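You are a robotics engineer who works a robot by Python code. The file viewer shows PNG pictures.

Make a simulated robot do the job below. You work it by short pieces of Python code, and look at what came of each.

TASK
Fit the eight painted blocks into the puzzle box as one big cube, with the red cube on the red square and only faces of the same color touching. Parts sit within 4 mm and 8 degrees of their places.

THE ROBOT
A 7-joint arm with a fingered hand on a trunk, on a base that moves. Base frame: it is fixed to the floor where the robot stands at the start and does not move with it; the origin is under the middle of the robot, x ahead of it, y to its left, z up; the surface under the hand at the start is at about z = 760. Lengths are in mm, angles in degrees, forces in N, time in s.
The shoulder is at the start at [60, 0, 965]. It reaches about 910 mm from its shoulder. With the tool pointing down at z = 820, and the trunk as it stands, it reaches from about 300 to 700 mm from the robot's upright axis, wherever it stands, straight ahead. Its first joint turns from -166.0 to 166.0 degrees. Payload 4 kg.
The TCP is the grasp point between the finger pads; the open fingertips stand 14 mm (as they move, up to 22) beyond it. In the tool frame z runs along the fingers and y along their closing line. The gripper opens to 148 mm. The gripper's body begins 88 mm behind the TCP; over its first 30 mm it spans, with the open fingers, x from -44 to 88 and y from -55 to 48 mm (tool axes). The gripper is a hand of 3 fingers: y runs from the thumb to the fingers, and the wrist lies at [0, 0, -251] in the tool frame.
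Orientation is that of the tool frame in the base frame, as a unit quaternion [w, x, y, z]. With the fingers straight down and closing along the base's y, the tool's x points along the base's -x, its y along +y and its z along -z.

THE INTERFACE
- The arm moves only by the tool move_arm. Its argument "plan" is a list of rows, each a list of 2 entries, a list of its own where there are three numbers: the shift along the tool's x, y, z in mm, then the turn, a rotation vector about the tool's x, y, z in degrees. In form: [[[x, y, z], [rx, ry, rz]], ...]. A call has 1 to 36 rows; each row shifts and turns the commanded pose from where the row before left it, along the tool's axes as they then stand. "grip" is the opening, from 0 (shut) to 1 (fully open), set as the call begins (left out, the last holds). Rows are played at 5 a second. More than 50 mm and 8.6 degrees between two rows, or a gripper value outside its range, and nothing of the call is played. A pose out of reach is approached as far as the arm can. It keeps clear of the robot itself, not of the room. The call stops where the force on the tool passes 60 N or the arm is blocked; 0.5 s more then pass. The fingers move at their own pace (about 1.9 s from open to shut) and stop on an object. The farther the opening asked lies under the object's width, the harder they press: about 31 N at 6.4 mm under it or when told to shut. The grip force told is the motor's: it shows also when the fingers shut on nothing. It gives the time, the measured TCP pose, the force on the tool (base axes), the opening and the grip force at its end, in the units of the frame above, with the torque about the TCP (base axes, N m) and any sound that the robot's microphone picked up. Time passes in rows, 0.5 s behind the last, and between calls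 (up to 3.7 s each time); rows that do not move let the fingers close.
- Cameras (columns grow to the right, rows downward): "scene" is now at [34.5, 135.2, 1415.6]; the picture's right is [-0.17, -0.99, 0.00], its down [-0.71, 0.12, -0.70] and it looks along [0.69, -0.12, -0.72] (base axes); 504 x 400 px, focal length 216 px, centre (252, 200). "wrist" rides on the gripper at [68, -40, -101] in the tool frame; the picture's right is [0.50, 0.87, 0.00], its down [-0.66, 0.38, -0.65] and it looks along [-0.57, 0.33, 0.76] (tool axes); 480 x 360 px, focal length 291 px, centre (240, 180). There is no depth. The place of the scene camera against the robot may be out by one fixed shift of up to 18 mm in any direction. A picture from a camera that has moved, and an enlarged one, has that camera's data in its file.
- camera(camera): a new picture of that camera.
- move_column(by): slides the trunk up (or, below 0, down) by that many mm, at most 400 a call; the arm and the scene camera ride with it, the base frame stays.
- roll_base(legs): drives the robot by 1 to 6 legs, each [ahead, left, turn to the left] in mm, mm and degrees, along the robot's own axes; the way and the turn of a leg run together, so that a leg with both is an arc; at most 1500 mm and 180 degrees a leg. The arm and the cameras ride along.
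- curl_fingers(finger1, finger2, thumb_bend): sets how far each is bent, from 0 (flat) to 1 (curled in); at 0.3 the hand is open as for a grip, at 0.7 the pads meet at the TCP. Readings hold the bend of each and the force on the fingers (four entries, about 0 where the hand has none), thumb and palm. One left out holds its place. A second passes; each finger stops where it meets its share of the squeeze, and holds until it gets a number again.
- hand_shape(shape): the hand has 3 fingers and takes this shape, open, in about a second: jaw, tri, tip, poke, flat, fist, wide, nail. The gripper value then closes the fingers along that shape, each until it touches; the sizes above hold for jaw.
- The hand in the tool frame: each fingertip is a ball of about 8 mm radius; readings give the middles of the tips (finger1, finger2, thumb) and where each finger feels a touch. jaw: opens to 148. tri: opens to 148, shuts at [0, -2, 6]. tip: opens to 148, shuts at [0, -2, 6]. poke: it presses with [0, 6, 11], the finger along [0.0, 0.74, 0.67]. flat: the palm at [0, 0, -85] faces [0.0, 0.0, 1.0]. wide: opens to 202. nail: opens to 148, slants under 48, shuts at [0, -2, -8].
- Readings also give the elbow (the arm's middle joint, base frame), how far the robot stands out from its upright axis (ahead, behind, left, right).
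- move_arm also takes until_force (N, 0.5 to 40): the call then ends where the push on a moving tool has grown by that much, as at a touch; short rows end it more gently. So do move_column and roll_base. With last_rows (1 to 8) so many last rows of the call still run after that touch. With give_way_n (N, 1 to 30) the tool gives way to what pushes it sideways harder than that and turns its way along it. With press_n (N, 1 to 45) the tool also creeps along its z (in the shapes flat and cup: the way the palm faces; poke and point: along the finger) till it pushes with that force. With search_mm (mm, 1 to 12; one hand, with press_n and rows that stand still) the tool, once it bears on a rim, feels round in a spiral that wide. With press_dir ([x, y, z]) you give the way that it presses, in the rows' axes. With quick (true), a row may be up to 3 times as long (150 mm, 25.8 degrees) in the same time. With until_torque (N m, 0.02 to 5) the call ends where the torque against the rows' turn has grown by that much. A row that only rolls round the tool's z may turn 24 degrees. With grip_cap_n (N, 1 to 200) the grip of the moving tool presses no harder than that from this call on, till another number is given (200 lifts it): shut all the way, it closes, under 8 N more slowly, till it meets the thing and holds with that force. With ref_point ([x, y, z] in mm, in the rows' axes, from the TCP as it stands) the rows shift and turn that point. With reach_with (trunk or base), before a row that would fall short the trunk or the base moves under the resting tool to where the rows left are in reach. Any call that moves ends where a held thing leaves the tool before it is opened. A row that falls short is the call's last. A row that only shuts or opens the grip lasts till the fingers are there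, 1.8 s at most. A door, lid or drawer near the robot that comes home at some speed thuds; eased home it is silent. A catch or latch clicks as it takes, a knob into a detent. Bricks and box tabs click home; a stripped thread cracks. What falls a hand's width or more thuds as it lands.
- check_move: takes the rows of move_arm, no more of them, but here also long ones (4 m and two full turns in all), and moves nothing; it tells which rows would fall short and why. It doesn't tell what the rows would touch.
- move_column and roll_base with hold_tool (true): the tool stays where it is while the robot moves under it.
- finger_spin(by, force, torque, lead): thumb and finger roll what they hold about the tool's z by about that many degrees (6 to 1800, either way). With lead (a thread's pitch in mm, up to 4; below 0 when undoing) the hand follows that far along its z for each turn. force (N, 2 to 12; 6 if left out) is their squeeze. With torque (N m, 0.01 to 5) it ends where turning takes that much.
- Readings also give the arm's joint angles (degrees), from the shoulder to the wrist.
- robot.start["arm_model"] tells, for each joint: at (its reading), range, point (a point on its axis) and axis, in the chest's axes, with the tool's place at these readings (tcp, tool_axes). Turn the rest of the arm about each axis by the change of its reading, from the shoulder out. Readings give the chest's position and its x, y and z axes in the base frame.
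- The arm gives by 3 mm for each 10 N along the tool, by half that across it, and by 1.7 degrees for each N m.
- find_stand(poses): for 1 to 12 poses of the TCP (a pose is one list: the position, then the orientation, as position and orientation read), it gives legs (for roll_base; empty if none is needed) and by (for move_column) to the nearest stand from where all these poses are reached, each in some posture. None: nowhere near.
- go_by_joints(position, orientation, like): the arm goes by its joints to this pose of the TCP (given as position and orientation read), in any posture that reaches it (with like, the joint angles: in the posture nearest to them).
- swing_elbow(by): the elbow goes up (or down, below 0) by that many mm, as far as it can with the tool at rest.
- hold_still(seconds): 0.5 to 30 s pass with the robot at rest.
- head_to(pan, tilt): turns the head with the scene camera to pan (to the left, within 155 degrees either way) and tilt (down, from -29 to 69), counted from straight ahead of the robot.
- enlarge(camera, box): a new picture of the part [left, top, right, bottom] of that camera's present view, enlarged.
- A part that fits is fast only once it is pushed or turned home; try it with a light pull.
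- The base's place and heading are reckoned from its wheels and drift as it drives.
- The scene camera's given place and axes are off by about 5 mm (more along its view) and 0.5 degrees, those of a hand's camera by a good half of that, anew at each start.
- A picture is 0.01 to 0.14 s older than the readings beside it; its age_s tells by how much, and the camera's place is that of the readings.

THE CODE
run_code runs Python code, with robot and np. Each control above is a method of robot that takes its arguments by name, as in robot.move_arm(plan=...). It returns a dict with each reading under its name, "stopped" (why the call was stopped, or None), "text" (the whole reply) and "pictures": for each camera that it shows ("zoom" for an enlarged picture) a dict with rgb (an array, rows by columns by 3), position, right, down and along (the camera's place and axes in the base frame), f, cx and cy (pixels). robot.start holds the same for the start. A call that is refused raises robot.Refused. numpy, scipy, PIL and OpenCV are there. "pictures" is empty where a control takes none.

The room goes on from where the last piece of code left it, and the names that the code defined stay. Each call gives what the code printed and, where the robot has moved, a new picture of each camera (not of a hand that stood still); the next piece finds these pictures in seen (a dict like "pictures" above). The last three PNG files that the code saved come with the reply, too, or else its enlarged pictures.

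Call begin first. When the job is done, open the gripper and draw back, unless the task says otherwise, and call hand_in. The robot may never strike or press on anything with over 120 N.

Request:
begin()

```text
The code runs in /workdir/runs/start0.
clock: 0.0
position: [395.6, -22.6, 1030.0]
orientation: [0.0, 0.0, 1.0, 0.0]
force: [0.2, 0.6, -0.7]
torque: [0.0, 0.0, -0.03]
finger_gap: 147.9
grip_force: 0.1
shape: jaw
bend: [0.3, 0.3, 0.3]
finger forces: [0.1, 0.1, 0.1, 0.0, 0.0, 0.0]
fingertips: [[71.0, 40.3, 6.2], [-71.4, 40.9, 5.8], [-0.1, -81.3, 6.2]]
joint angles: [-4.8, -4.3, -8.1, 104.7, -0.6, 79.6, -93.2]
elbow: [72.2, -4.8, 1301.6]
trunk travel left (down, up): [-400.0, 190.0]
robot x, y, heading: [-1.5, 4.8, -0.2]
stands out: [478.0, 285.0, 325.0, 261.0]
chest position: [0.7, 0.0, 964.1]
chest axes: [[1.0, 0.0, 0.0], [0.0, 1.0, -0.0001], [0.0, 0.0001, 1.0]]
head pan, tilt: [-9.5, 45.7]
at 0 s; pictures: scene, wrist
```

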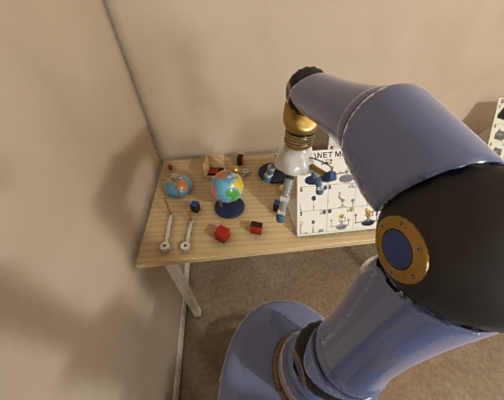

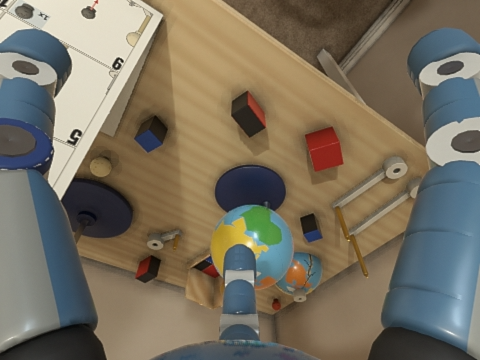

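```python
print(robot.start.keys())
print(robot.start['arm_model'])
for k,v in robot.start['pictures'].items():
    print(k,{a:b for a,b in v.items() if a!='rgb'})
r=robot.enlarge(camera='scene',box=[130,130,330,280])
print(r['text'])
```

```text
dict_keys(['stopped', 'text', 'clock', 'position', 'orientation', 'force', 'torque', 'finger_gap', 'grip_force', 'shape', 'bend', 'finger forces', 'fingertips', 'joint angles', 'elbow', 'trunk travel left (down, up)', 'robot x, y, heading', 'stands out', 'chest position', 'chest axes', 'head pan, tilt', 'pictures', 'arm_model'])
{'at': [-4.77, -4.31, -8.11, 104.66, -0.62, 79.61, -93.2], 'range': [[-164.0, 164.0], [-84.0, 118.0], [-147.0, 147.0], [2.0, 147.0], [-164.0, 164.0], [-115.0, 115.0], [-172.0, 172.0]], 'point': [[60.0, -0.1, -161.7], [60.0, -0.1, 0.2], [52.4, -0.7, 100.9], [71.1, -4.3, 338.6], [179.3, -10.8, 355.8], [395.3, -22.9, 316.1], [395.3, -22.9, 246.1]], 'axis': [[0.0, 0.0001, -1.0], [-0.0832, 0.9965, 0.0001], [-0.0749, -0.0063, 0.9972], [0.0579, 0.9983, 0.0107], [0.9821, -0.055, -0.1804], [0.0559, 0.9984, 0.0001], [0.0, 0.0001, -1.0]], 'slides': [False, False, False, False, False, False, False], 'tcp': [395.3, -22.8, 65.4], 'tool_axes': [[-1.0, 0.0001, 0.0], [0.0001, 1.0, 0.0001], [0.0, 0.0001, -1.0]]}
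scene {'position': array([  34.5,  135.2, 1415.6]), 'right': array([-1.651e-01, -9.863e-01,  1.000e-04]), 'down': array([-0.7054,  0.1181, -0.6989]), 'along': array([ 0.6893, -0.1155, -0.7152]), 'f': 216.0, 'cx': 252.0, 'cy': 200.0, 'age_s': 0.019}
wrist {'position': array([ 326.6,  -61.4, 1132.5]), 'right': array([-5.019e-01,  8.650e-01,  1.000e-04]), 'down': array([0.6541, 0.3795, 0.6543]), 'along': array([ 0.5659,  0.3284, -0.7563]), 'f': 291.0, 'cx': 240.0, 'cy': 180.0, 'age_s': 0.028}
2.52 times; it has an f, cx and cy of its own
at 0 s; pictures: 002_zoom.png
```

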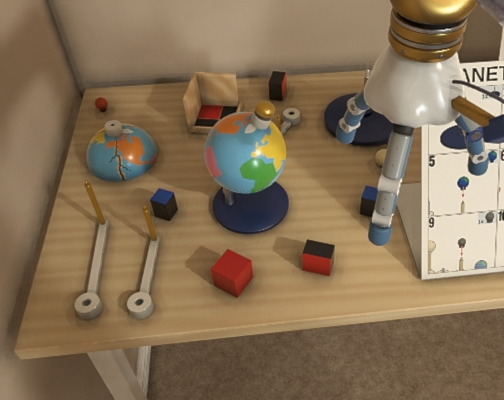

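```python
r=robot.enlarge(camera='scene',box=[190,140,274,207])
r=robot.enlarge(camera='wrist',box=[120,220,280,340])
r=robot.enlarge(camera='wrist',box=[200,70,360,190])
```

```text
at 0 s; pictures: 003_zoom.png, 004_zoom.png, 005_zoom.png
```

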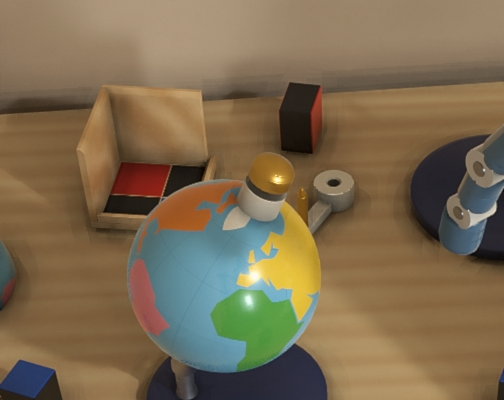

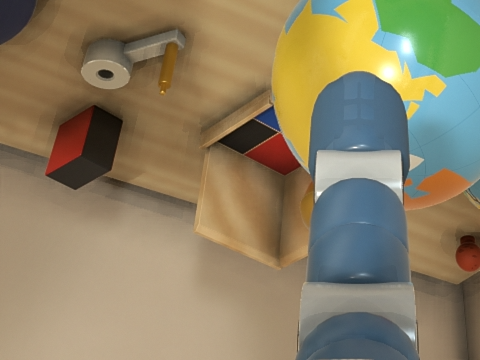

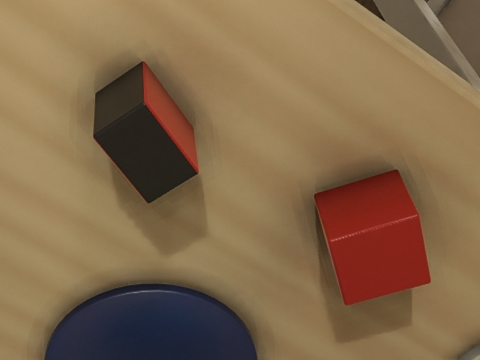

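```python
from PIL import Image
r=robot.head_to(pan=-45,tilt=40); print(r['text'])
r=robot.camera(camera='scene')
Image.fromarray(r['pictures']['scene']['rgb']).resize((1008,800),Image.LANCZOS).save('a.png')
r=robot.head_to(pan=-100,tilt=35)
r=robot.camera(camera='scene')
Image.fromarray(r['pictures']['scene']['rgb']).resize((1008,800),Image.LANCZOS).save('b.png')
r=robot.head_to(pan=60,tilt=35)
r=robot.camera(camera='scene')
Image.fromarray(r['pictures']['scene']['rgb']).resize((1008,800),Image.LANCZOS).save('c.png')
r=robot.head_to(pan=-10,tilt=46)
```

```text
clock: 1.4
position: [395.6, -22.6, 1030.1]
orientation: [0.0, 0.0, 1.0, 0.0]
force: [-0.1, 0.5, 0.1]
torque: [-0.01, 0.0, -0.03]
finger_gap: 147.9
grip_force: 0.1
shape: jaw
bend: [0.3, 0.3, 0.3]
finger forces: [0.0, 0.1, 0.0, 0.0, 0.1, 0.0]
fingertips: [[71.0, 40.3, 6.2], [-71.4, 40.9, 5.8], [-0.1, -81.3, 6.2]]
joint angles: [-4.8, -4.3, -8.1, 104.7, -0.6, 79.6, -93.2]
elbow: [72.2, -4.8, 1301.6]
trunk travel left (down, up): [-400.0, 190.0]
robot x, y, heading: [-1.5, 4.8, -0.2]
stands out: [478.0, 285.0, 342.0, 261.0]
chest position: [0.7, 0.0, 964.1]
chest axes: [[1.0, 0.0, 0.0], [0.0, 1.0, -0.0001], [0.0, 0.0001, 1.0]]
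head pan, tilt: [-45.0, 40.1]
at 8 s; pictures: scene, wrist, a.png, b.png, c.png
```

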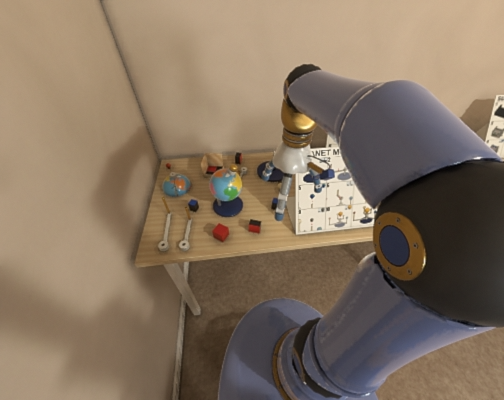

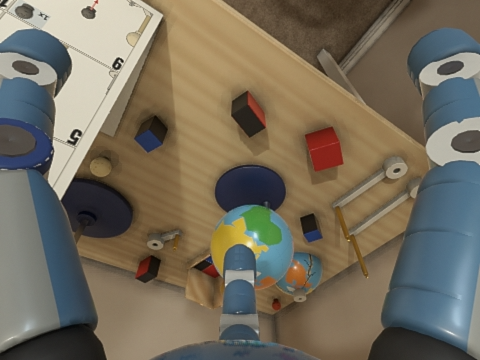

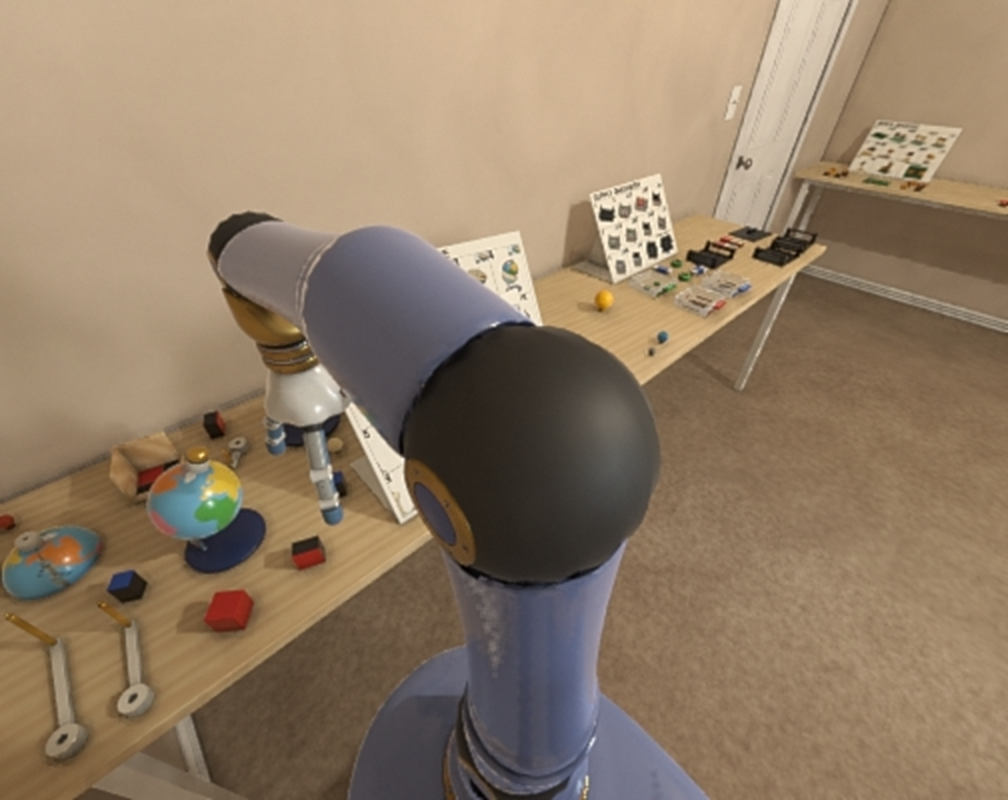

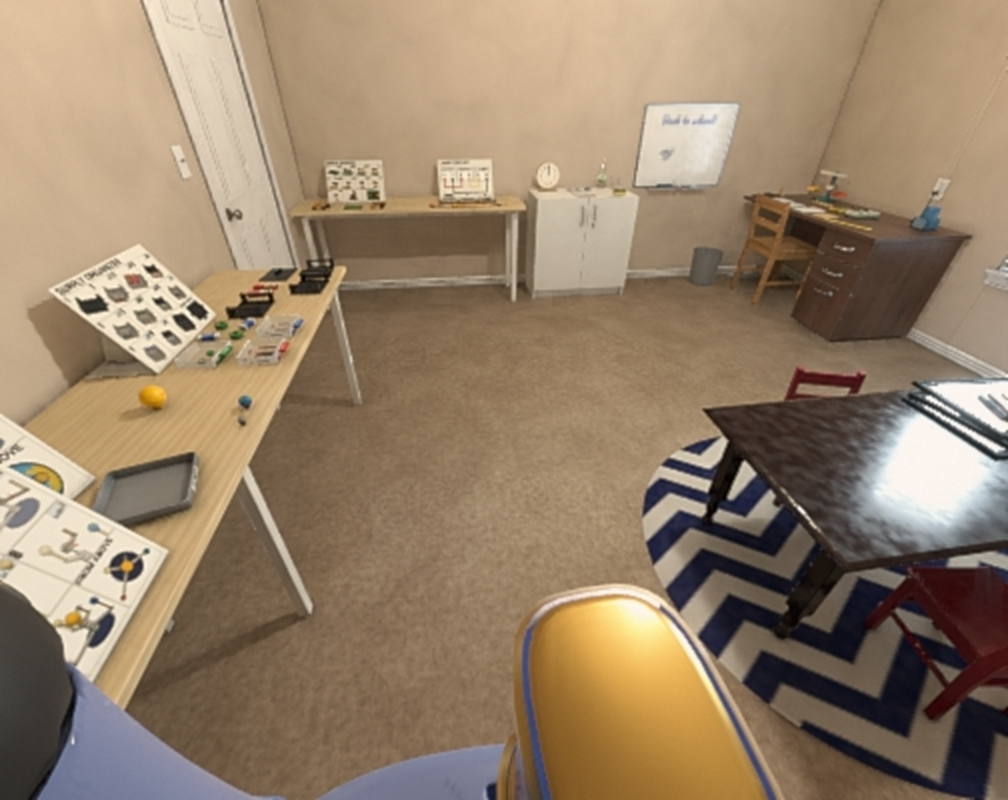

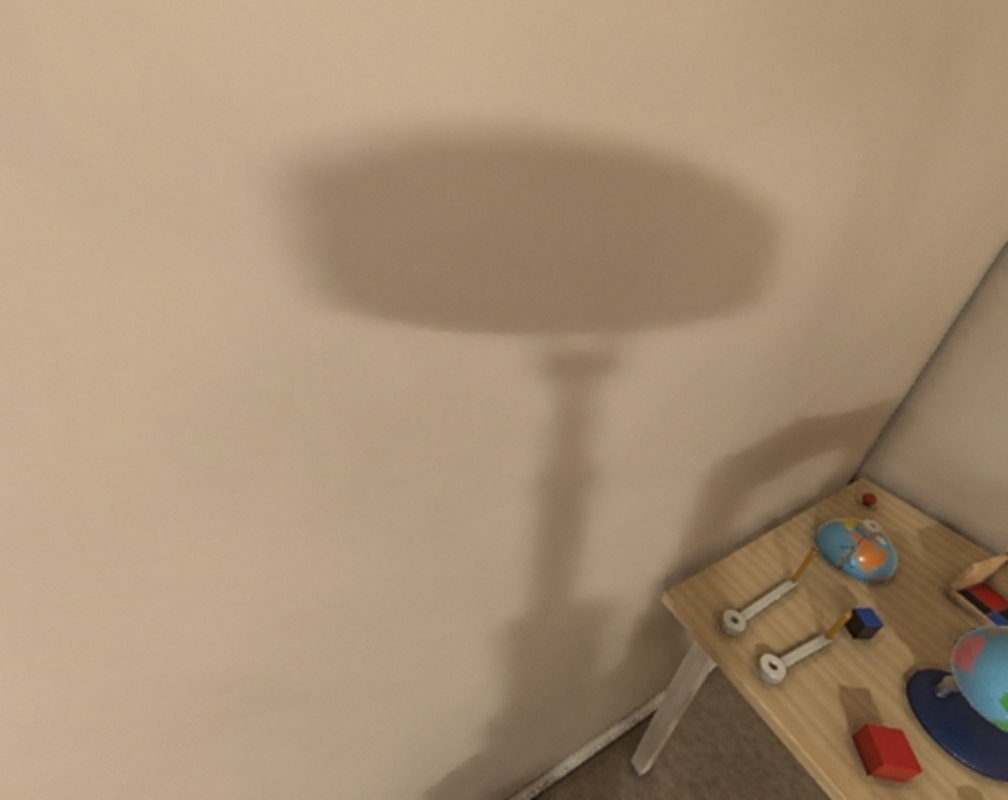

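```python
import cv2
from scipy.spatial.transform import Rotation as Rot
def ray(p,u,v):
    d=np.array(p['along'])+np.array(p['right'])*(u-p['cx'])/p['f']+np.array(p['down'])*(v-p['cy'])/p['f']
    return np.array(p['position'],float),d/np.linalg.norm(d)
def onz(p,u,v,z):
    o,d=ray(p,u,v); return o+d*(z-o[2])/d[2]
def proj(p,X):
    X=np.atleast_2d(X)-p['position']
    z=X@p['along']
    return np.stack([p['cx']+p['f']*(X@p['right'])/z,p['cy']+p['f']*(X@p['down'])/z],-1)
def tri(obs):
    A=np.zeros((3,3));b=np.zeros(3)
    for p,u,v in obs:
        o,d=ray(p,u,v);M=np.eye(3)-np.outer(d,d);A+=M;b+=M@o
    X=np.linalg.solve(A,b)
    return X,[np.round(proj(p,X)[0]-[u,v],1) for p,u,v in obs]
np.set_printoptions(precision=2,suppress=True,linewidth=160)
S0=robot.start['pictures']['scene'];W0=robot.start['pictures']['wrist']
def z0(u,v): return 130+u/2.52,130+v/2.52
for n,(u,v,z) in dict(red=(232,268,790),rb1=(318,256,780),bb1=(163,198,790),bb2=(370,196,790),rb2=(278,80,790),boxred=(213,113,765),globebase=(250,207,765),tabBL=(83,90,760),tabFL=(15,352,760),tabF=(500,300,760),tabB=(350,68,760),halfglobe=(120,155,770),planetbase=(360,120,765),boardFL=(422,277,760),).items():
    print(n,onz(S0,*z0(u,v),z))
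print(tri([(S0,*z0(265,108)),(W0,226,286)]))
print(tri([(S0,*z0(245,153)),(W0,252,247)]))
print(tri([(S0,*z0(232,272)),(W0,324,149)]))
print(tri([(S0,*z0(318,258)),(W0,248,114)]))
print(tri([(S0,*z0(278,86)),(W0,147,269)]))
print(tri([(S0,*z0(164,204)),(W0,311,228)]))
```

```text
red [480.3  166.05 790.  ]
rb1 [487.79  43.94 780.  ]
bb1 [628.24 262.27 790.  ]
bb2 [579.46 -54.59 790.  ]
rb2 [905.22  47.33 790.  ]
boxred [855.8  178.18 765.  ]
globebase [609.71 131.08 765.  ]
tabBL [977.64 430.76 760.  ]
tabFL [418.11 450.55 760.  ]
tabF [ 387.65 -193.1   760.  ]
tabB [ 964.24 -110.8   760.  ]
halfglobe [760.95 341.24 770.  ]
planetbase [790.04 -90.49 765.  ]
boardFL [441.5  -98.71 760.  ]
(array([631.26,  94.89, 942.07]), [array([0., 0.]), array([-0.,  0.])])
(array([619.05, 129.22, 875.66]), [array([-0. , -0.5]), array([ 0.5, -1.1])])
(array([476.12, 166.27, 784.27]), [array([0.2, 0.4]), array([-0.1,  1. ])])
(array([486.22,  43.77, 776.32]), [array([0.1, 0.2]), array([-0. ,  0.5])])
(array([908.64,  46.18, 778.31]), [array([ 0.2, -0.9]), array([ 1.4, -1.7])])
(array([622.25, 261.96, 783.71]), [array([-0. , -0.2]), array([ 0.1, -0.4])])
at 8 s; pictures: none, as the robot has not moved
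```

```python
def q2R(q): return Rot.from_quat([q[1],q[2],q[3],q[0]]).as_matrix()
def R2q(R):
    q=Rot.from_matrix(R).as_quat(); return [q[3],q[0],q[1],q[2]]
R0=np.diag([-1.,1,-1])
def Rz(a): return Rot.from_euler('z',a,degrees=True).as_matrix()
def Rv(v): return Rot.from_rotvec(np.radians(np.array(v,float))).as_matrix()
ST={'r':robot.start}
def upd(r):
    ST['r']=r; return r
def pose():
    r=ST['r']; return np.array(r['position'],float),q2R(r['orientation'])
def brief(r=None):
    r=r or ST['r']
    R=q2R(r['orientation'])
    print('t',r['clock'],'stop',r['stopped'],'p',r['position'],'y',R[:,1].round(3),'z',R[:,2].round(3),'F',r['force'],'gap',r['finger_gap'],'gf',r['grip_force'],'J',r['joint angles'])
    for l in r['text'].split('\n'):
        if any(w in l.lower() for w in ['sound','short','left the','thud','click','heard']): print('   !!',l)
def rows_to(p0,Ra,p1,Rb,step=30,astep=6,nmin=1):
    rv=Rot.from_matrix(Ra.T@Rb).as_rotvec()
    n=int(max(nmin,np.ceil(np.linalg.norm(p1-p0)/step),np.ceil(np.degrees(np.linalg.norm(rv))/astep)))
    rows=[];R=Ra.copy()
    for i in range(n):
        rows.append([(R.T@((p1-p0)/n)).round(3).tolist(),np.degrees(rv/n).round(4).tolist()])
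        R=R@Rot.from_rotvec(rv/n).as_matrix()
    return rows
def goto(p=None,R=None,step=30,astep=6,quiet=False,check=True,**kw):
    p0,Ra=pose()
    p=p0 if p is None else np.array(p,float); R=Ra if R is None else R
    rows=rows_to(p0,Ra,p,R,step,astep)
    for i in range(0,len(rows),36):
        r=upd(robot.move_arm(plan=rows[i:i+36],**kw))
        if r['stopped']: break
    if not quiet: brief(r)
    return r
def chk(p,R):
    p0,Ra=pose()
    rows=rows_to(p0,Ra,np.array(p,float),R,step=60,astep=15)
    r=robot.check_move(plan=rows); print(r['text']); return r
PICS={}
def snap(name,cam='wrist',scale=2,save=True):
    p=robot.camera(camera=cam)['pictures'][cam]; PICS[name]=p
    if save: Image.fromarray(p['rgb']).resize((p['rgb'].shape[1]*scale,p['rgb'].shape[0]*scale),Image.LANCZOS).save(name+'.png')
    return p
r=upd(robot.move_column(by=100)); brief()
chk([600,60,1100],R0)
```

```text
t 9.5 stop None p [395.5, -22.7, 1128.6] y [0. 1. 0.] z [ 0.  0. -1.] F [-0.2, 0.6, 0.4] gap 147.9 gf 0.0 J [-5.0, -4.3, -8.3, 104.8, -0.6, 79.5, -93.1]
every row is in reach
fingertips at the last pose, as now bent (base frame): [[529.0, 101.0, 1095.0], [671.0, 101.0, 1095.0], [600.0, -22.0, 1095.0]]
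at 10 s; pictures: scene, wrist
```

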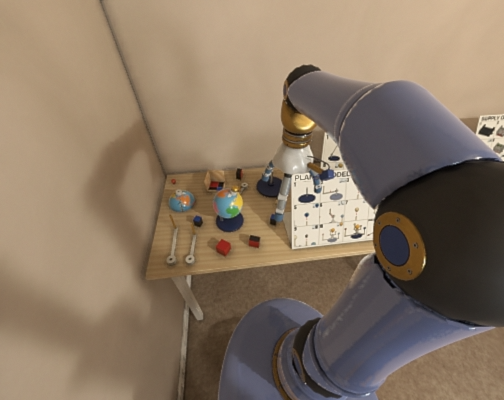

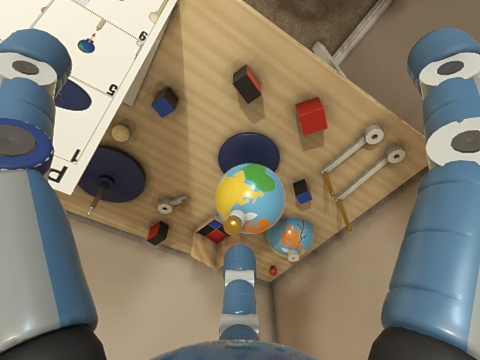

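```python
S1=seen['scene'];W1=seen['wrist']
print(tri([(S1,292,175),(W1,70,193)]))
print(tri([(S1,269,175),(W1,92,208)]))
print(tri([(S1,268,186),(W1,108,174)]))
r=robot.enlarge(camera='scene',box=[240,110,400,260])
r=robot.enlarge(camera='scene',box=[150,150,290,270])
```

```text
(array([ 600.82, -111.4 , 1014.36]), [array([-0.1,  1.5]), array([-3.2,  4.5])])
(array([ 902.52, -111.14,  778.44]), [array([ 0. , -0.2]), array([ 0.3, -0.4])])
(array([ 889.98, -111.21,  692.62]), [array([0.7, 2.2]), array([-1.2,  5.1])])
at 10 s; pictures: 017_zoom.png, 018_zoom.png
```

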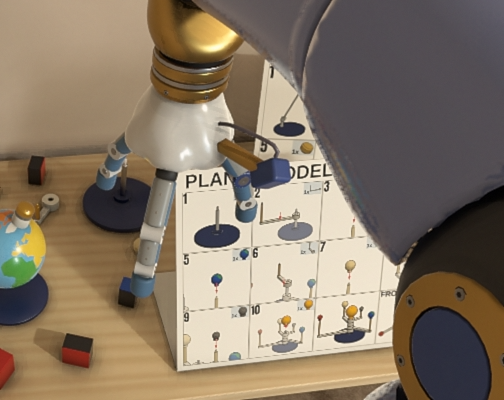

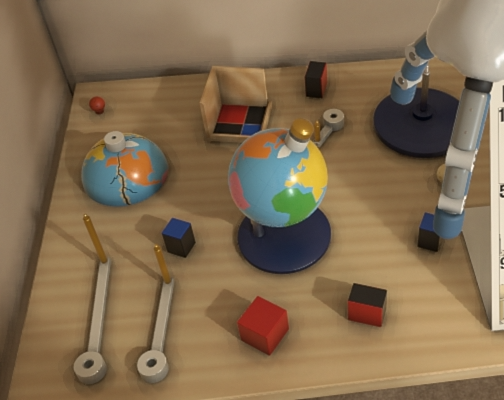

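```python
goto([620,40,1130],R0)
snap('w2')
chk([650,-60,1130],Rz(-70)@R0)
```

```text
t 11.6 stop None p [619.9, 39.9, 1131.8] y [-0.  1. -0.] z [-0. -0. -1.] F [0.5, 0.3, -0.1] gap 147.9 gf 0.1 J [-6.0, 40.9, -4.8, 40.2, 3.2, 99.1, -87.2]
would fall short: row 5 (row 5: joint 6 at its end (1 is at the shoulder); short by 21.0 mm and 14.0 degrees; the last pose is in reach with the trunk moved by 50.0 mm; with reach_with the robot looks for a place from which the rows are in reach)
fingertips at the last pose, as now bent (base frame): [[664.0, 21.0, 1124.0], [713.0, -113.0, 1124.0], [573.0, -88.0, 1124.0]]
at 12 s; pictures: scene, wrist, w2.png
```

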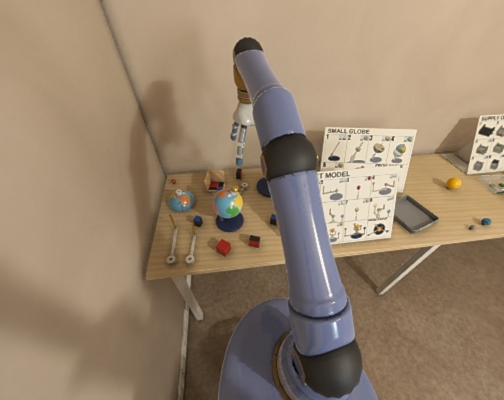

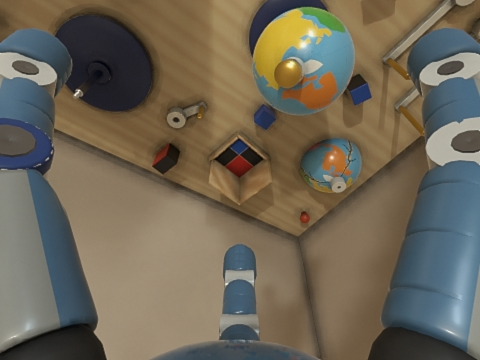

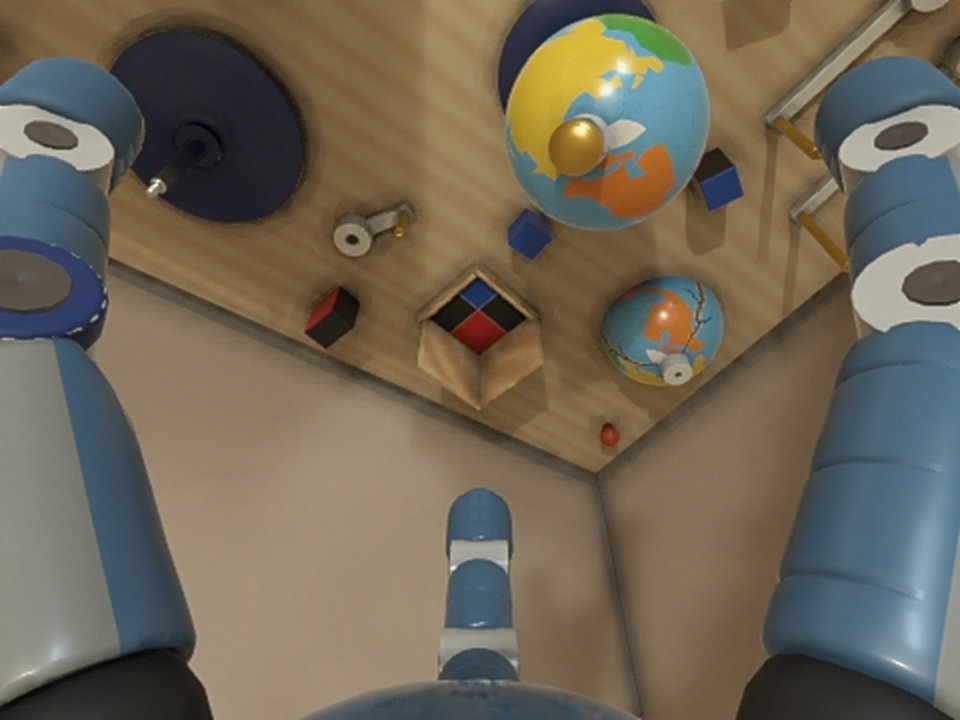

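```python
upd(robot.move_column(by=70)); brief()
r=chk([640,-60,1150],Rz(-90)@R0)
if 'every row' in r['text']:
    goto([640,-60,1150],Rz(-90)@R0)
    snap('w3')
```

```text
t 12.9 stop None p [620.4, 39.1, 1200.1] y [0. 1. 0.] z [ 0.  0. -1.] F [0.3, 0.5, -0.5] gap 147.9 gf 0.0 J [-6.2, 41.0, -5.7, 40.0, 3.8, 99.2, -87.5]
every row is in reach
fingertips at the last pose, as now bent (base frame): [[680.0, 11.0, 1146.0], [680.0, -131.0, 1146.0], [557.0, -60.0, 1146.0]]
t 16.3 stop None p [639.8, -60.4, 1150.1] y [ 1.   -0.01  0.  ] z [ 0.    0.01 -1.  ] F [0.3, -0.1, 0.0] gap 147.9 gf 0.1 J [-1.5, 45.1, -19.3, 43.1, 13.8, 93.4, -11.3]
at 16 s; pictures: scene, wrist, w3.png
```

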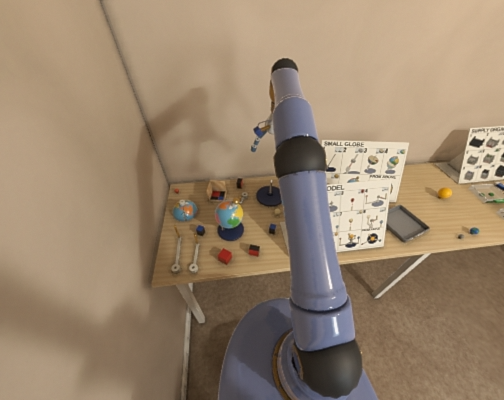

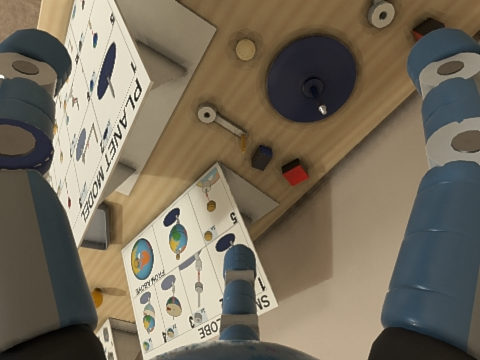

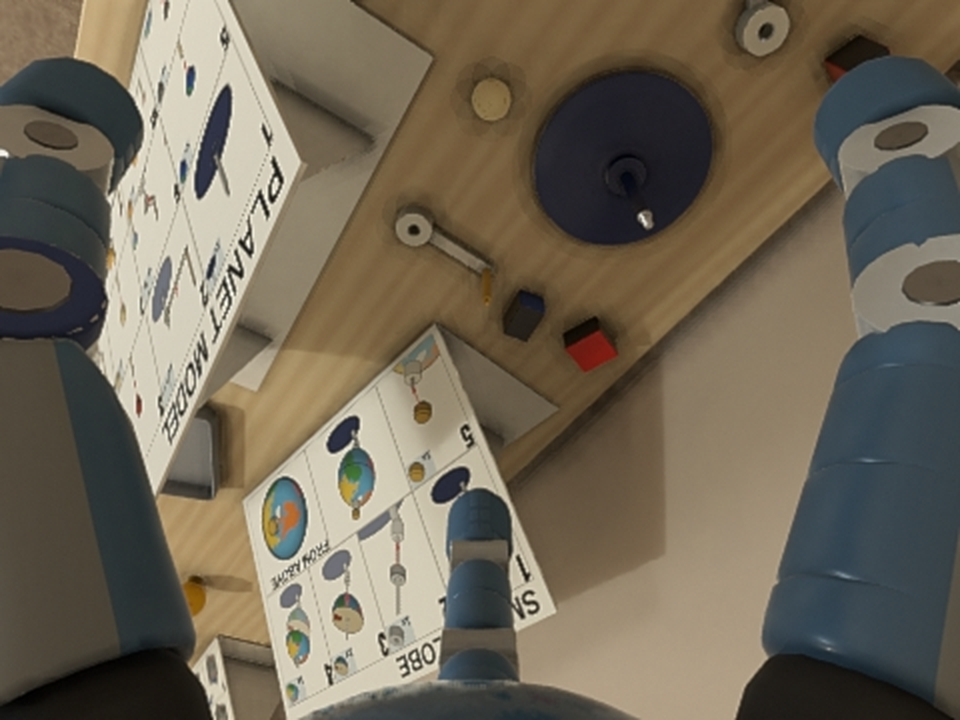

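```python
r=robot.enlarge(camera='wrist',box=[230,125,330,200]); PICS['w3z']=r['pictures']['zoom']
W3=PICS['w3']
for n,(u,v,z) in dict(bb3=(262,157,775),rb3=(295,175,785),boardcorner=(218,162,760),boardfoot=(279,204,760),planetpole=(313,88,770),ball=(245,49,775),hub=(207,114,775),pin=(244,135,770),b1foot=(217,28,760)).items():
    print(n,onz(W3,u,v,z))
print(tri([(W3,322,110),(PICS['w2'],78,93)]))
goto([450,80,1150],R0)
for sh in ['jaw','tri','tip','nail']:
    r=upd(robot.hand_shape(shape=sh)); print(sh,r['fingertips'],r['bend'],r['finger_gap'])
    for g in [0.5,0.35,0.27,0.18,0.1]:
        r=upd(robot.move_arm(plan=[[[0,0,0],[0,0,0]]]*4,grip=g)); print('  ',g,r['fingertips'],r['bend'],r['finger_gap'])
```

```text
bb3 [ 814.76 -272.18  775.  ]
rb3 [ 895.28 -271.41  785.  ]
boardcorner [ 747.4 -338.1  760. ]
boardfoot [ 932.11 -378.44  760.  ]
planetpole [ 814.34 -107.99  770.  ]
ball [ 679.56 -109.69  775.  ]
hub [ 676.36 -240.31  775.  ]
pin [ 758.52 -248.05  770.  ]
b1foot [ 628.96 -108.22  760.  ]
(array([ 815.12, -110.17,  845.83]), [array([ 0.1, -0.2]), array([-0.2, -0.1])])
t 20.0 stop None p [448.4, 78.3, 1153.0] y [-0.01  1.   -0.  ] z [ 0. -0. -1.] F [0.2, -0.5, 1.1] gap 147.9 gf 0.1 J [-12.9, 6.7, -1.6, 100.3, -0.1, 72.8, -79.0]
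jaw [[71.0, 40.3, 6.2], [-71.4, 40.9, 5.8], [-0.1, -81.3, 6.2]] [0.3, 0.3, 0.3] 147.9
   0.5 [[39.0, 23.1, 6.4], [-39.7, 22.5, 6.3], [-0.4, -45.1, 6.0]] [0.5, 0.5, 0.5] 73.6
   0.35 [[29.0, 17.1, 5.5], [-29.5, 17.7, 6.3], [-0.2, -34.4, 6.1]] [0.56, 0.56, 0.56] 50.1
   0.27 [[24.4, 14.0, 6.2], [-24.1, 14.0, 6.1], [-0.4, -27.3, 6.3]] [0.59, 0.59, 0.6] 39.1
   0.18 [[18.2, 9.6, 6.1], [-18.1, 10.3, 5.5], [0.2, -20.8, 6.1]] [0.63, 0.63, 0.63] 26.6
   0.1 [[13.0, 8.0, 6.1], [-13.3, 7.8, 6.1], [-0.2, -15.0, 5.3]] [0.66, 0.66, 0.66] 15.2
tri [[69.2, 40.2, 6.7], [-68.7, 40.8, 7.3], [0.0, -81.8, 5.2]] [0.31, 0.31, 0.32] 140.5
   0.5 [[39.1, 21.4, 6.0], [-39.1, 21.8, 6.3], [-0.2, -45.1, 7.1]] [0.5, 0.5, 0.5] 73.7
   0.35 [[29.0, 17.7, 5.9], [-29.1, 15.9, 6.2], [0.3, -34.0, 5.9]] [0.56, 0.56, 0.56] 51.5
   0.27 [[23.4, 14.2, 6.3], [-25.1, 14.4, 5.7], [-0.7, -27.6, 6.2]] [0.59, 0.59, 0.59] 39.9
   0.18 [[18.0, 10.1, 6.1], [-18.1, 10.3, 5.2], [-0.4, -21.6, 6.5]] [0.63, 0.63, 0.63] 26.9
   0.1 [[12.7, 7.2, 6.1], [-13.9, 7.9, 6.8], [-0.1, -15.1, 6.2]] [0.66, 0.66, 0.66] 14.2
tip [[68.9, 40.0, 7.6], [-70.2, 39.5, 6.0], [0.0, -82.4, 6.0]] [0.31, 0.31, 0.32] 142.4
   0.5 [[39.7, 22.6, 6.2], [-39.5, 21.8, 5.5], [-0.1, -45.3, 6.4]] [0.5, 0.5, 0.5] 74.0
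   0.35 [[28.8, 17.1, 5.1], [-29.1, 16.6, 5.6], [-0.1, -33.8, 5.8]] [0.56, 0.56, 0.56] 50.7
   0.27 [[24.5, 14.1, 4.9], [-24.9, 14.3, 5.8], [0.4, -27.9, 5.8]] [0.59, 0.59, 0.59] 40.3
   0.18 [[17.7, 9.9, 6.2], [-17.6, 10.8, 5.7], [-0.3, -20.7, 6.8]] [0.63, 0.63, 0.63] 26.1
   0.1 [[13.1, 6.6, 5.6], [-12.5, 8.7, 4.5], [0.6, -15.5, 6.4]] [0.66, 0.66, 0.66] 15.2
nail [[70.5, 39.2, 7.6], [-69.8, 40.5, 7.2], [0.5, -80.8, 6.4]] [0.31, 0.3, 0.32] 139.3
   0.5 [[39.2, 22.3, 6.1], [-39.2, 21.5, 5.5], [0.2, -45.2, 6.0]] [0.5, 0.5, 0.5] 73.5
   0.35 [[30.2, 16.3, -6.3], [-29.0, 17.0, -6.0], [0.2, -33.9, -6.2]] [0.59, 0.59, 0.48] 50.8
   0.27 [[24.9, 13.7, -8.0], [-25.6, 13.7, -7.6], [-0.2, -28.7, -9.4]] [0.63, 0.63, 0.52] 40.7
   0.18 [[18.2, 10.3, -7.6], [-18.5, 11.3, -8.3], [0.8, -21.3, -7.8]] [0.68, 0.68, 0.56] 25.8
   0.1 [[12.5, 8.1, -7.8], [-13.1, 8.0, -7.2], [1.2, -15.3, -7.9]] [0.71, 0.71, 0.59] 14.0
at 57 s; pictures: scene, wrist, 028_zoom.png
```

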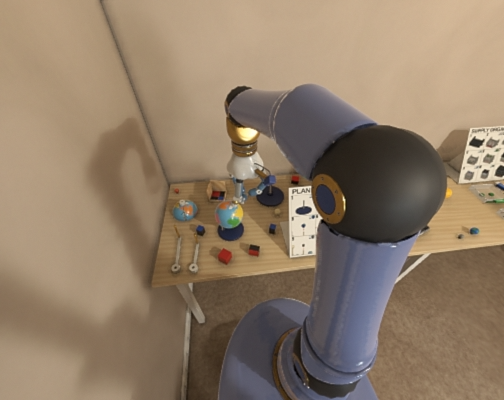

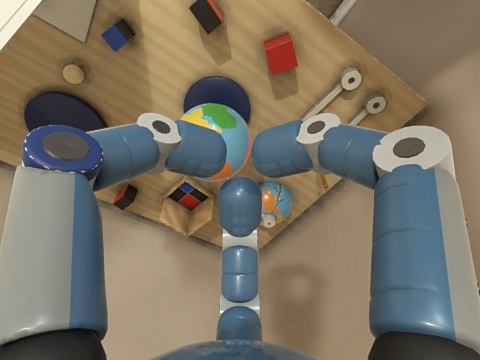

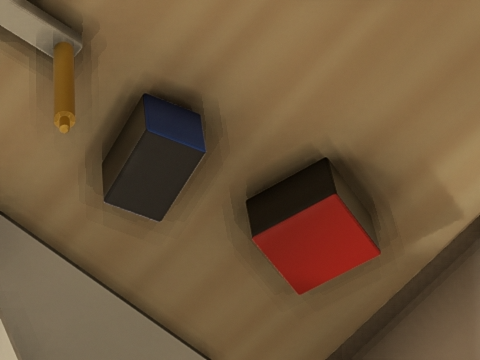

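```python
def zoom(cam,X,half,name=None):
    p=robot.camera(camera=cam)['pictures'][cam]
    u,v=proj(p,X)[0]; H,W=p['rgb'].shape[:2]
    hw=half; hh=half*H/W
    u=min(max(u,hw),W-hw); v=min(max(v,hh),H-hh)
    z=robot.enlarge(camera=cam,box=[int(round(u-hw)),int(round(v-hh)),int(round(u+hw)),int(round(v+hh))])['pictures']['zoom']
    if name: PICS[name]=z
    return z
def hold(n=4,**kw):
    return upd(robot.move_arm(plan=[[[0,0,0],[0,0,0]]]*n,**kw))
ims=[]
goto([430,135,1300],Rz(0)@R0)
upd(robot.head_to(pan=0,tilt=30))
for sh,g in [('nail',0.25),('tri',0.25),('poke',None),('fist',None),('flat',None),('tri',0.0)]:
    r=upd(robot.hand_shape(shape=sh))
    if g is not None: r=hold(8,grip=g)
    print(sh,r['fingertips'],r['bend'])
    z=zoom('scene',pose()[0]+[0,0,50],55,'hand_'+sh+str(g)); ims.append(z['rgb'])
    PICS['handw_'+sh+str(g)]=robot.camera(camera='wrist')['pictures']['wrist']
Image.fromarray(np.vstack([np.hstack(ims[:3]),np.hstack(ims[3:])])).save('hand.png')
```

```text
t 58.3 stop None p [431.2, 137.4, 1298.4] y [-0.01  1.   -0.  ] z [ 0. -0. -1.] F [0.1, -0.2, -0.7] gap 14.1 gf 0.0 J [-18.0, 7.9, 2.9, 72.9, -0.7, 99.1, -69.5]
nail [[23.3, 12.6, -8.1], [-23.3, 13.0, -7.5], [0.4, -25.9, -8.3]] [0.65, 0.65, 0.54]
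tri [[23.4, 12.1, 6.1], [-22.6, 12.9, 6.3], [-0.4, -26.7, 6.0]] [0.6, 0.6, 0.59]
poke [[15.8, 8.2, -30.9], [-14.8, 7.9, -30.7], [0.4, 2.4, 5.9]] [0.78, 0.78, 0.93]
fist [[-14.7, -9.3, -18.7], [15.2, -21.9, -38.1], [-0.6, 35.7, -37.0]] [0.87, 0.98, 1.0]
flat [[11.3, 11.1, 14.0], [-9.0, 1.1, 12.3], [0.4, 33.1, -10.0]] [0.62, 0.66, 0.82]
tri [[4.6, 3.3, 5.9], [-4.9, 3.3, 6.7], [0.3, -6.0, 5.4]] [0.71, 0.71, 0.71]
at 80 s; pictures: scene, wrist, hand.png
```

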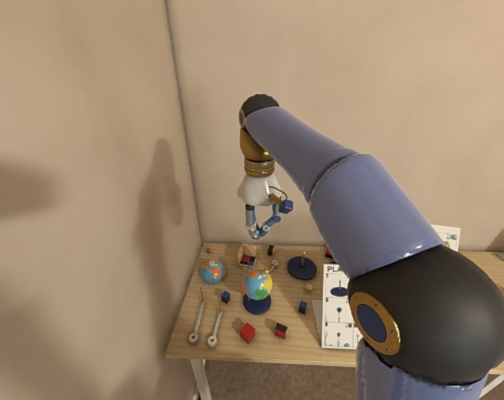

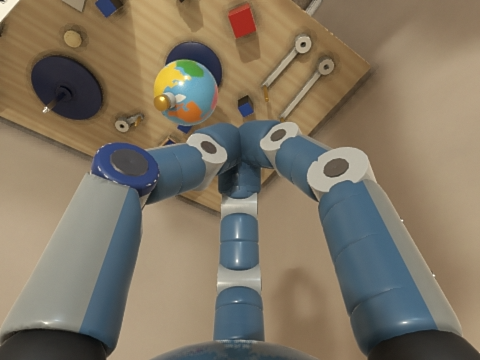

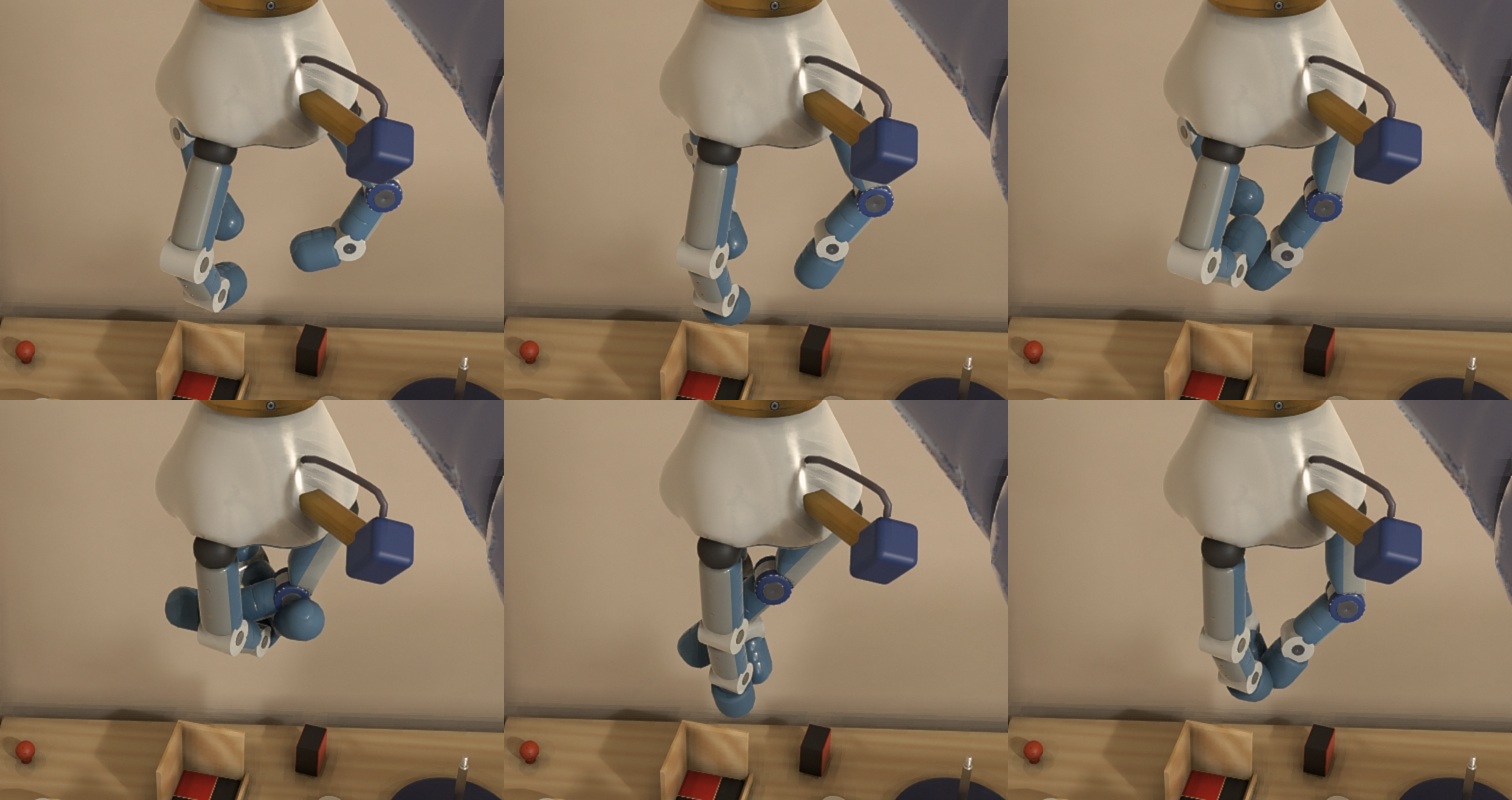

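```python
goto([430,60,1200],Rz(0)@R0)
upd(robot.head_to(pan=-20,tilt=69))
snap('s4','scene')
print(ST['r']['text'])
print(PICS['s4']['position'])
```

```text
t 81.9 stop None p [426.2, 59.5, 1198.8] y [ 0.  1. -0.] z [-0.  0. -1.] F [-0.2, -0.3, 1.0] gap 0.1 gf 31.5 J [-11.1, 1.6, -2.1, 98.2, 0.1, 80.4, -80.7]
clock: 83.3
position: [426.3, 59.7, 1199.2]
orientation: [0.0, 0.002, 1.0, -0.001]
force: [-0.1, 0.5, 0.2]
torque: [-0.02, -0.04, 0.0]
finger_gap: 0.1
grip_force: 31.2
shape: tri
bend: [0.71, 0.71, 0.71]
finger forces: [0.0, 0.1, 0.0, 0.0, 0.1, 0.0]
fingertips: [[4.6, 3.3, 5.9], [-4.9, 3.3, 6.7], [0.3, -6.0, 5.4]]
joint angles: [-11.2, 1.6, -2.0, 98.1, 0.0, 80.4, -80.6]
elbow: [104.3, 7.8, 1468.2]
trunk travel left (down, up): [-570.0, 20.0]
robot x, y, heading: [-1.5, 4.8, -0.2]
stands out: [477.0, 285.0, 318.0, 261.0]
chest position: [-0.9, 1.4, 1133.9]
chest axes: [[1.0, 0.0, 0.0], [0.0, 1.0, -0.0001], [0.0, 0.0001, 1.0]]
head pan, tilt: [-19.9, 68.8]
[  -0.1  129.3 1551.6]
at 83 s; pictures: scene, wrist, s4.png
```

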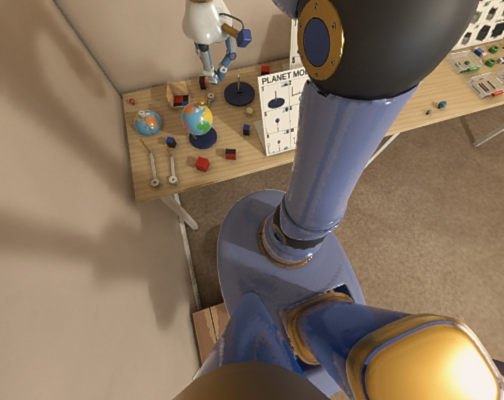

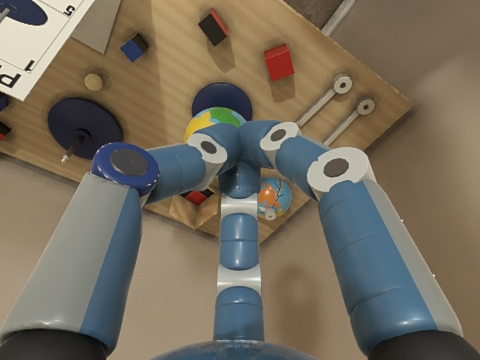

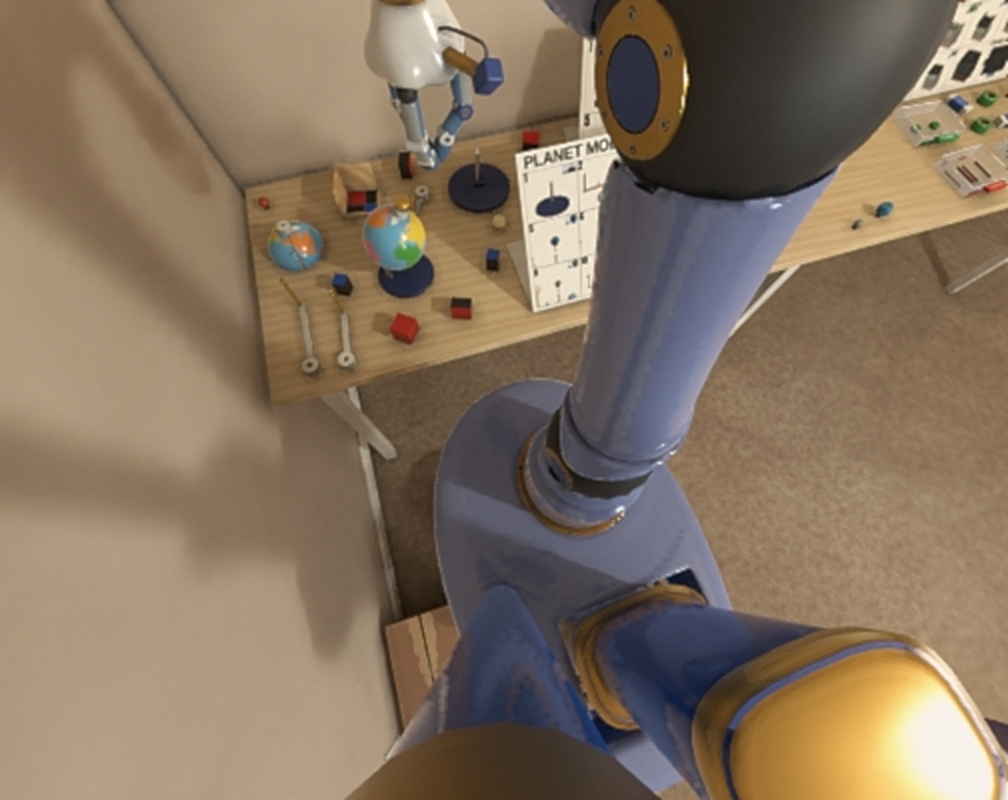

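```python
S4=PICS['s4']
for z in (900,950):
    print([onz(S4,u,v,z).round(0) for u,v in [(270,189),(240,196),(218,240),(292,243)]])
upd(robot.hand_shape(shape='jaw'))
goto([400,60,1180],R0)
r=upd(robot.roll_base(legs=[[200,0,0]])); print(r['text'])
upd(robot.head_to(pan=0,tilt=55))
```

```text
[array([254., -26., 900.]), array([264.,  75., 900.]), array([151., 184., 900.]), array([ 67., -23., 900.])]
[array([235., -14., 950.]), array([244.,  79., 950.]), array([139., 179., 950.]), array([ 61., -11., 950.])]
t 85.2 stop None p [399.4, 58.6, 1181.0] y [ 0.  1. -0.] z [ 0. -0. -1.] F [0.4, -0.3, 1.1] gap 148.0 gf 0.1 J [-11.5, -2.6, -1.6, 105.9, -0.1, 76.6, -79.9]
clock: 87.1
position: [599.3, 59.6, 1182.3]
orientation: [0.0, 0.001, 1.0, -0.001]
force: [-0.3, 0.4, -0.6]
torque: [0.0, 0.04, -0.02]
finger_gap: 148.0
grip_force: 0.1
shape: jaw
bend: [0.3, 0.3, 0.3]
finger forces: [0.1, 0.0, 0.1, 0.0, 0.0, 0.0]
fingertips: [[71.2, 39.7, 6.4], [-71.2, 40.4, 5.2], [0.4, -83.2, 5.8]]
joint angles: [-11.5, -2.5, -1.6, 105.8, -0.1, 76.8, -79.9]
elbow: [277.9, 3.7, 1471.9]
trunk travel left (down, up): [-569.0, 21.0]
robot x, y, heading: [197.7, -0.5, -0.2]
stands out: [484.0, 319.0, 318.0, 263.0]
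chest position: [200.3, 0.3, 1133.3]
chest axes: [[1.0, 0.0006, -0.0004], [-0.0006, 1.0, -0.0001], [0.0004, 0.0001, 1.0]]
head pan, tilt: [-19.9, 68.8]
at 88 s; pictures: scene, wrist
```

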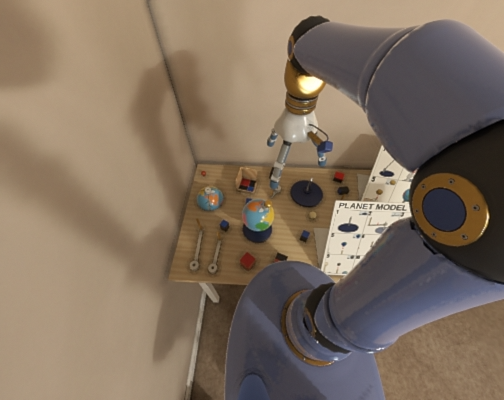

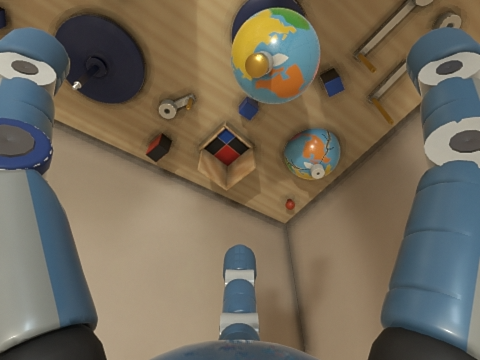

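```python
def Ry(yaw): return Rz(yaw)@R0
CAMT=np.array([68,-40,-101.])
def zsnap(name,X,half=60):
    z=zoom('wrist',np.array(X,float),half,name)
    return z
BOX=np.array([845,160,785.])
for nm,p,yaw in [('bA',[770,120,1010],0),('bB',[790,220,980],-70),('bC',[800,100,980],60)]:
    r=chk(p,Ry(yaw))
    if 'every row' not in r['text']: continue
    goto(p,Ry(yaw)); hold(2)
    snap(nm+'f',save=False)
    z=zsnap(nm,BOX,60)
    Image.fromarray(z['rgb']).resize((960,720),Image.LANCZOS).save(nm+'.png')
```

```text
every row is in reach
fingertips at the last pose, as now bent (base frame): [[699.0, 161.0, 1005.0], [841.0, 162.0, 1004.0], [770.0, 38.0, 1005.0]]
t 90.7 stop None p [770.2, 122.4, 1008.2] y [ 0.  1. -0.] z [-0. -0. -1.] F [0.0, -0.2, 0.1] gap 148.0 gf 0.0 J [-13.2, 35.6, 0.4, 83.8, -0.3, 60.6, -76.1]
every row is in reach
fingertips at the last pose, as now bent (base frame): [[803.0, 299.0, 976.0], [853.0, 166.0, 976.0], [712.0, 190.0, 976.0]]
t 94.1 stop None p [790.0, 218.5, 981.3] y [ 0.94  0.34 -0.01] z [-0.01  0.   -1.  ] F [0.9, -0.1, 0.3] gap 148.0 gf 0.1 J [-29.4, 47.0, -12.7, 69.2, 10.5, 65.3, -3.7]
every row is in reach
fingertips at the last pose, as now bent (base frame): [[730.0, 59.0, 975.0], [800.0, 182.0, 975.0], [872.0, 59.0, 975.0]]
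t 99.4 stop None p [799.6, 103.0, 982.1] y [-0.87  0.5  -0.  ] z [ 0.  0. -1.] F [-0.5, 0.1, -0.3] gap 148.0 gf 0.1 J [-1.1, 42.2, 15.2, 78.5, -11.7, 60.5, -132.0]
at 100 s; pictures: scene, wrist, bA.png, bB.png, bC.png
```

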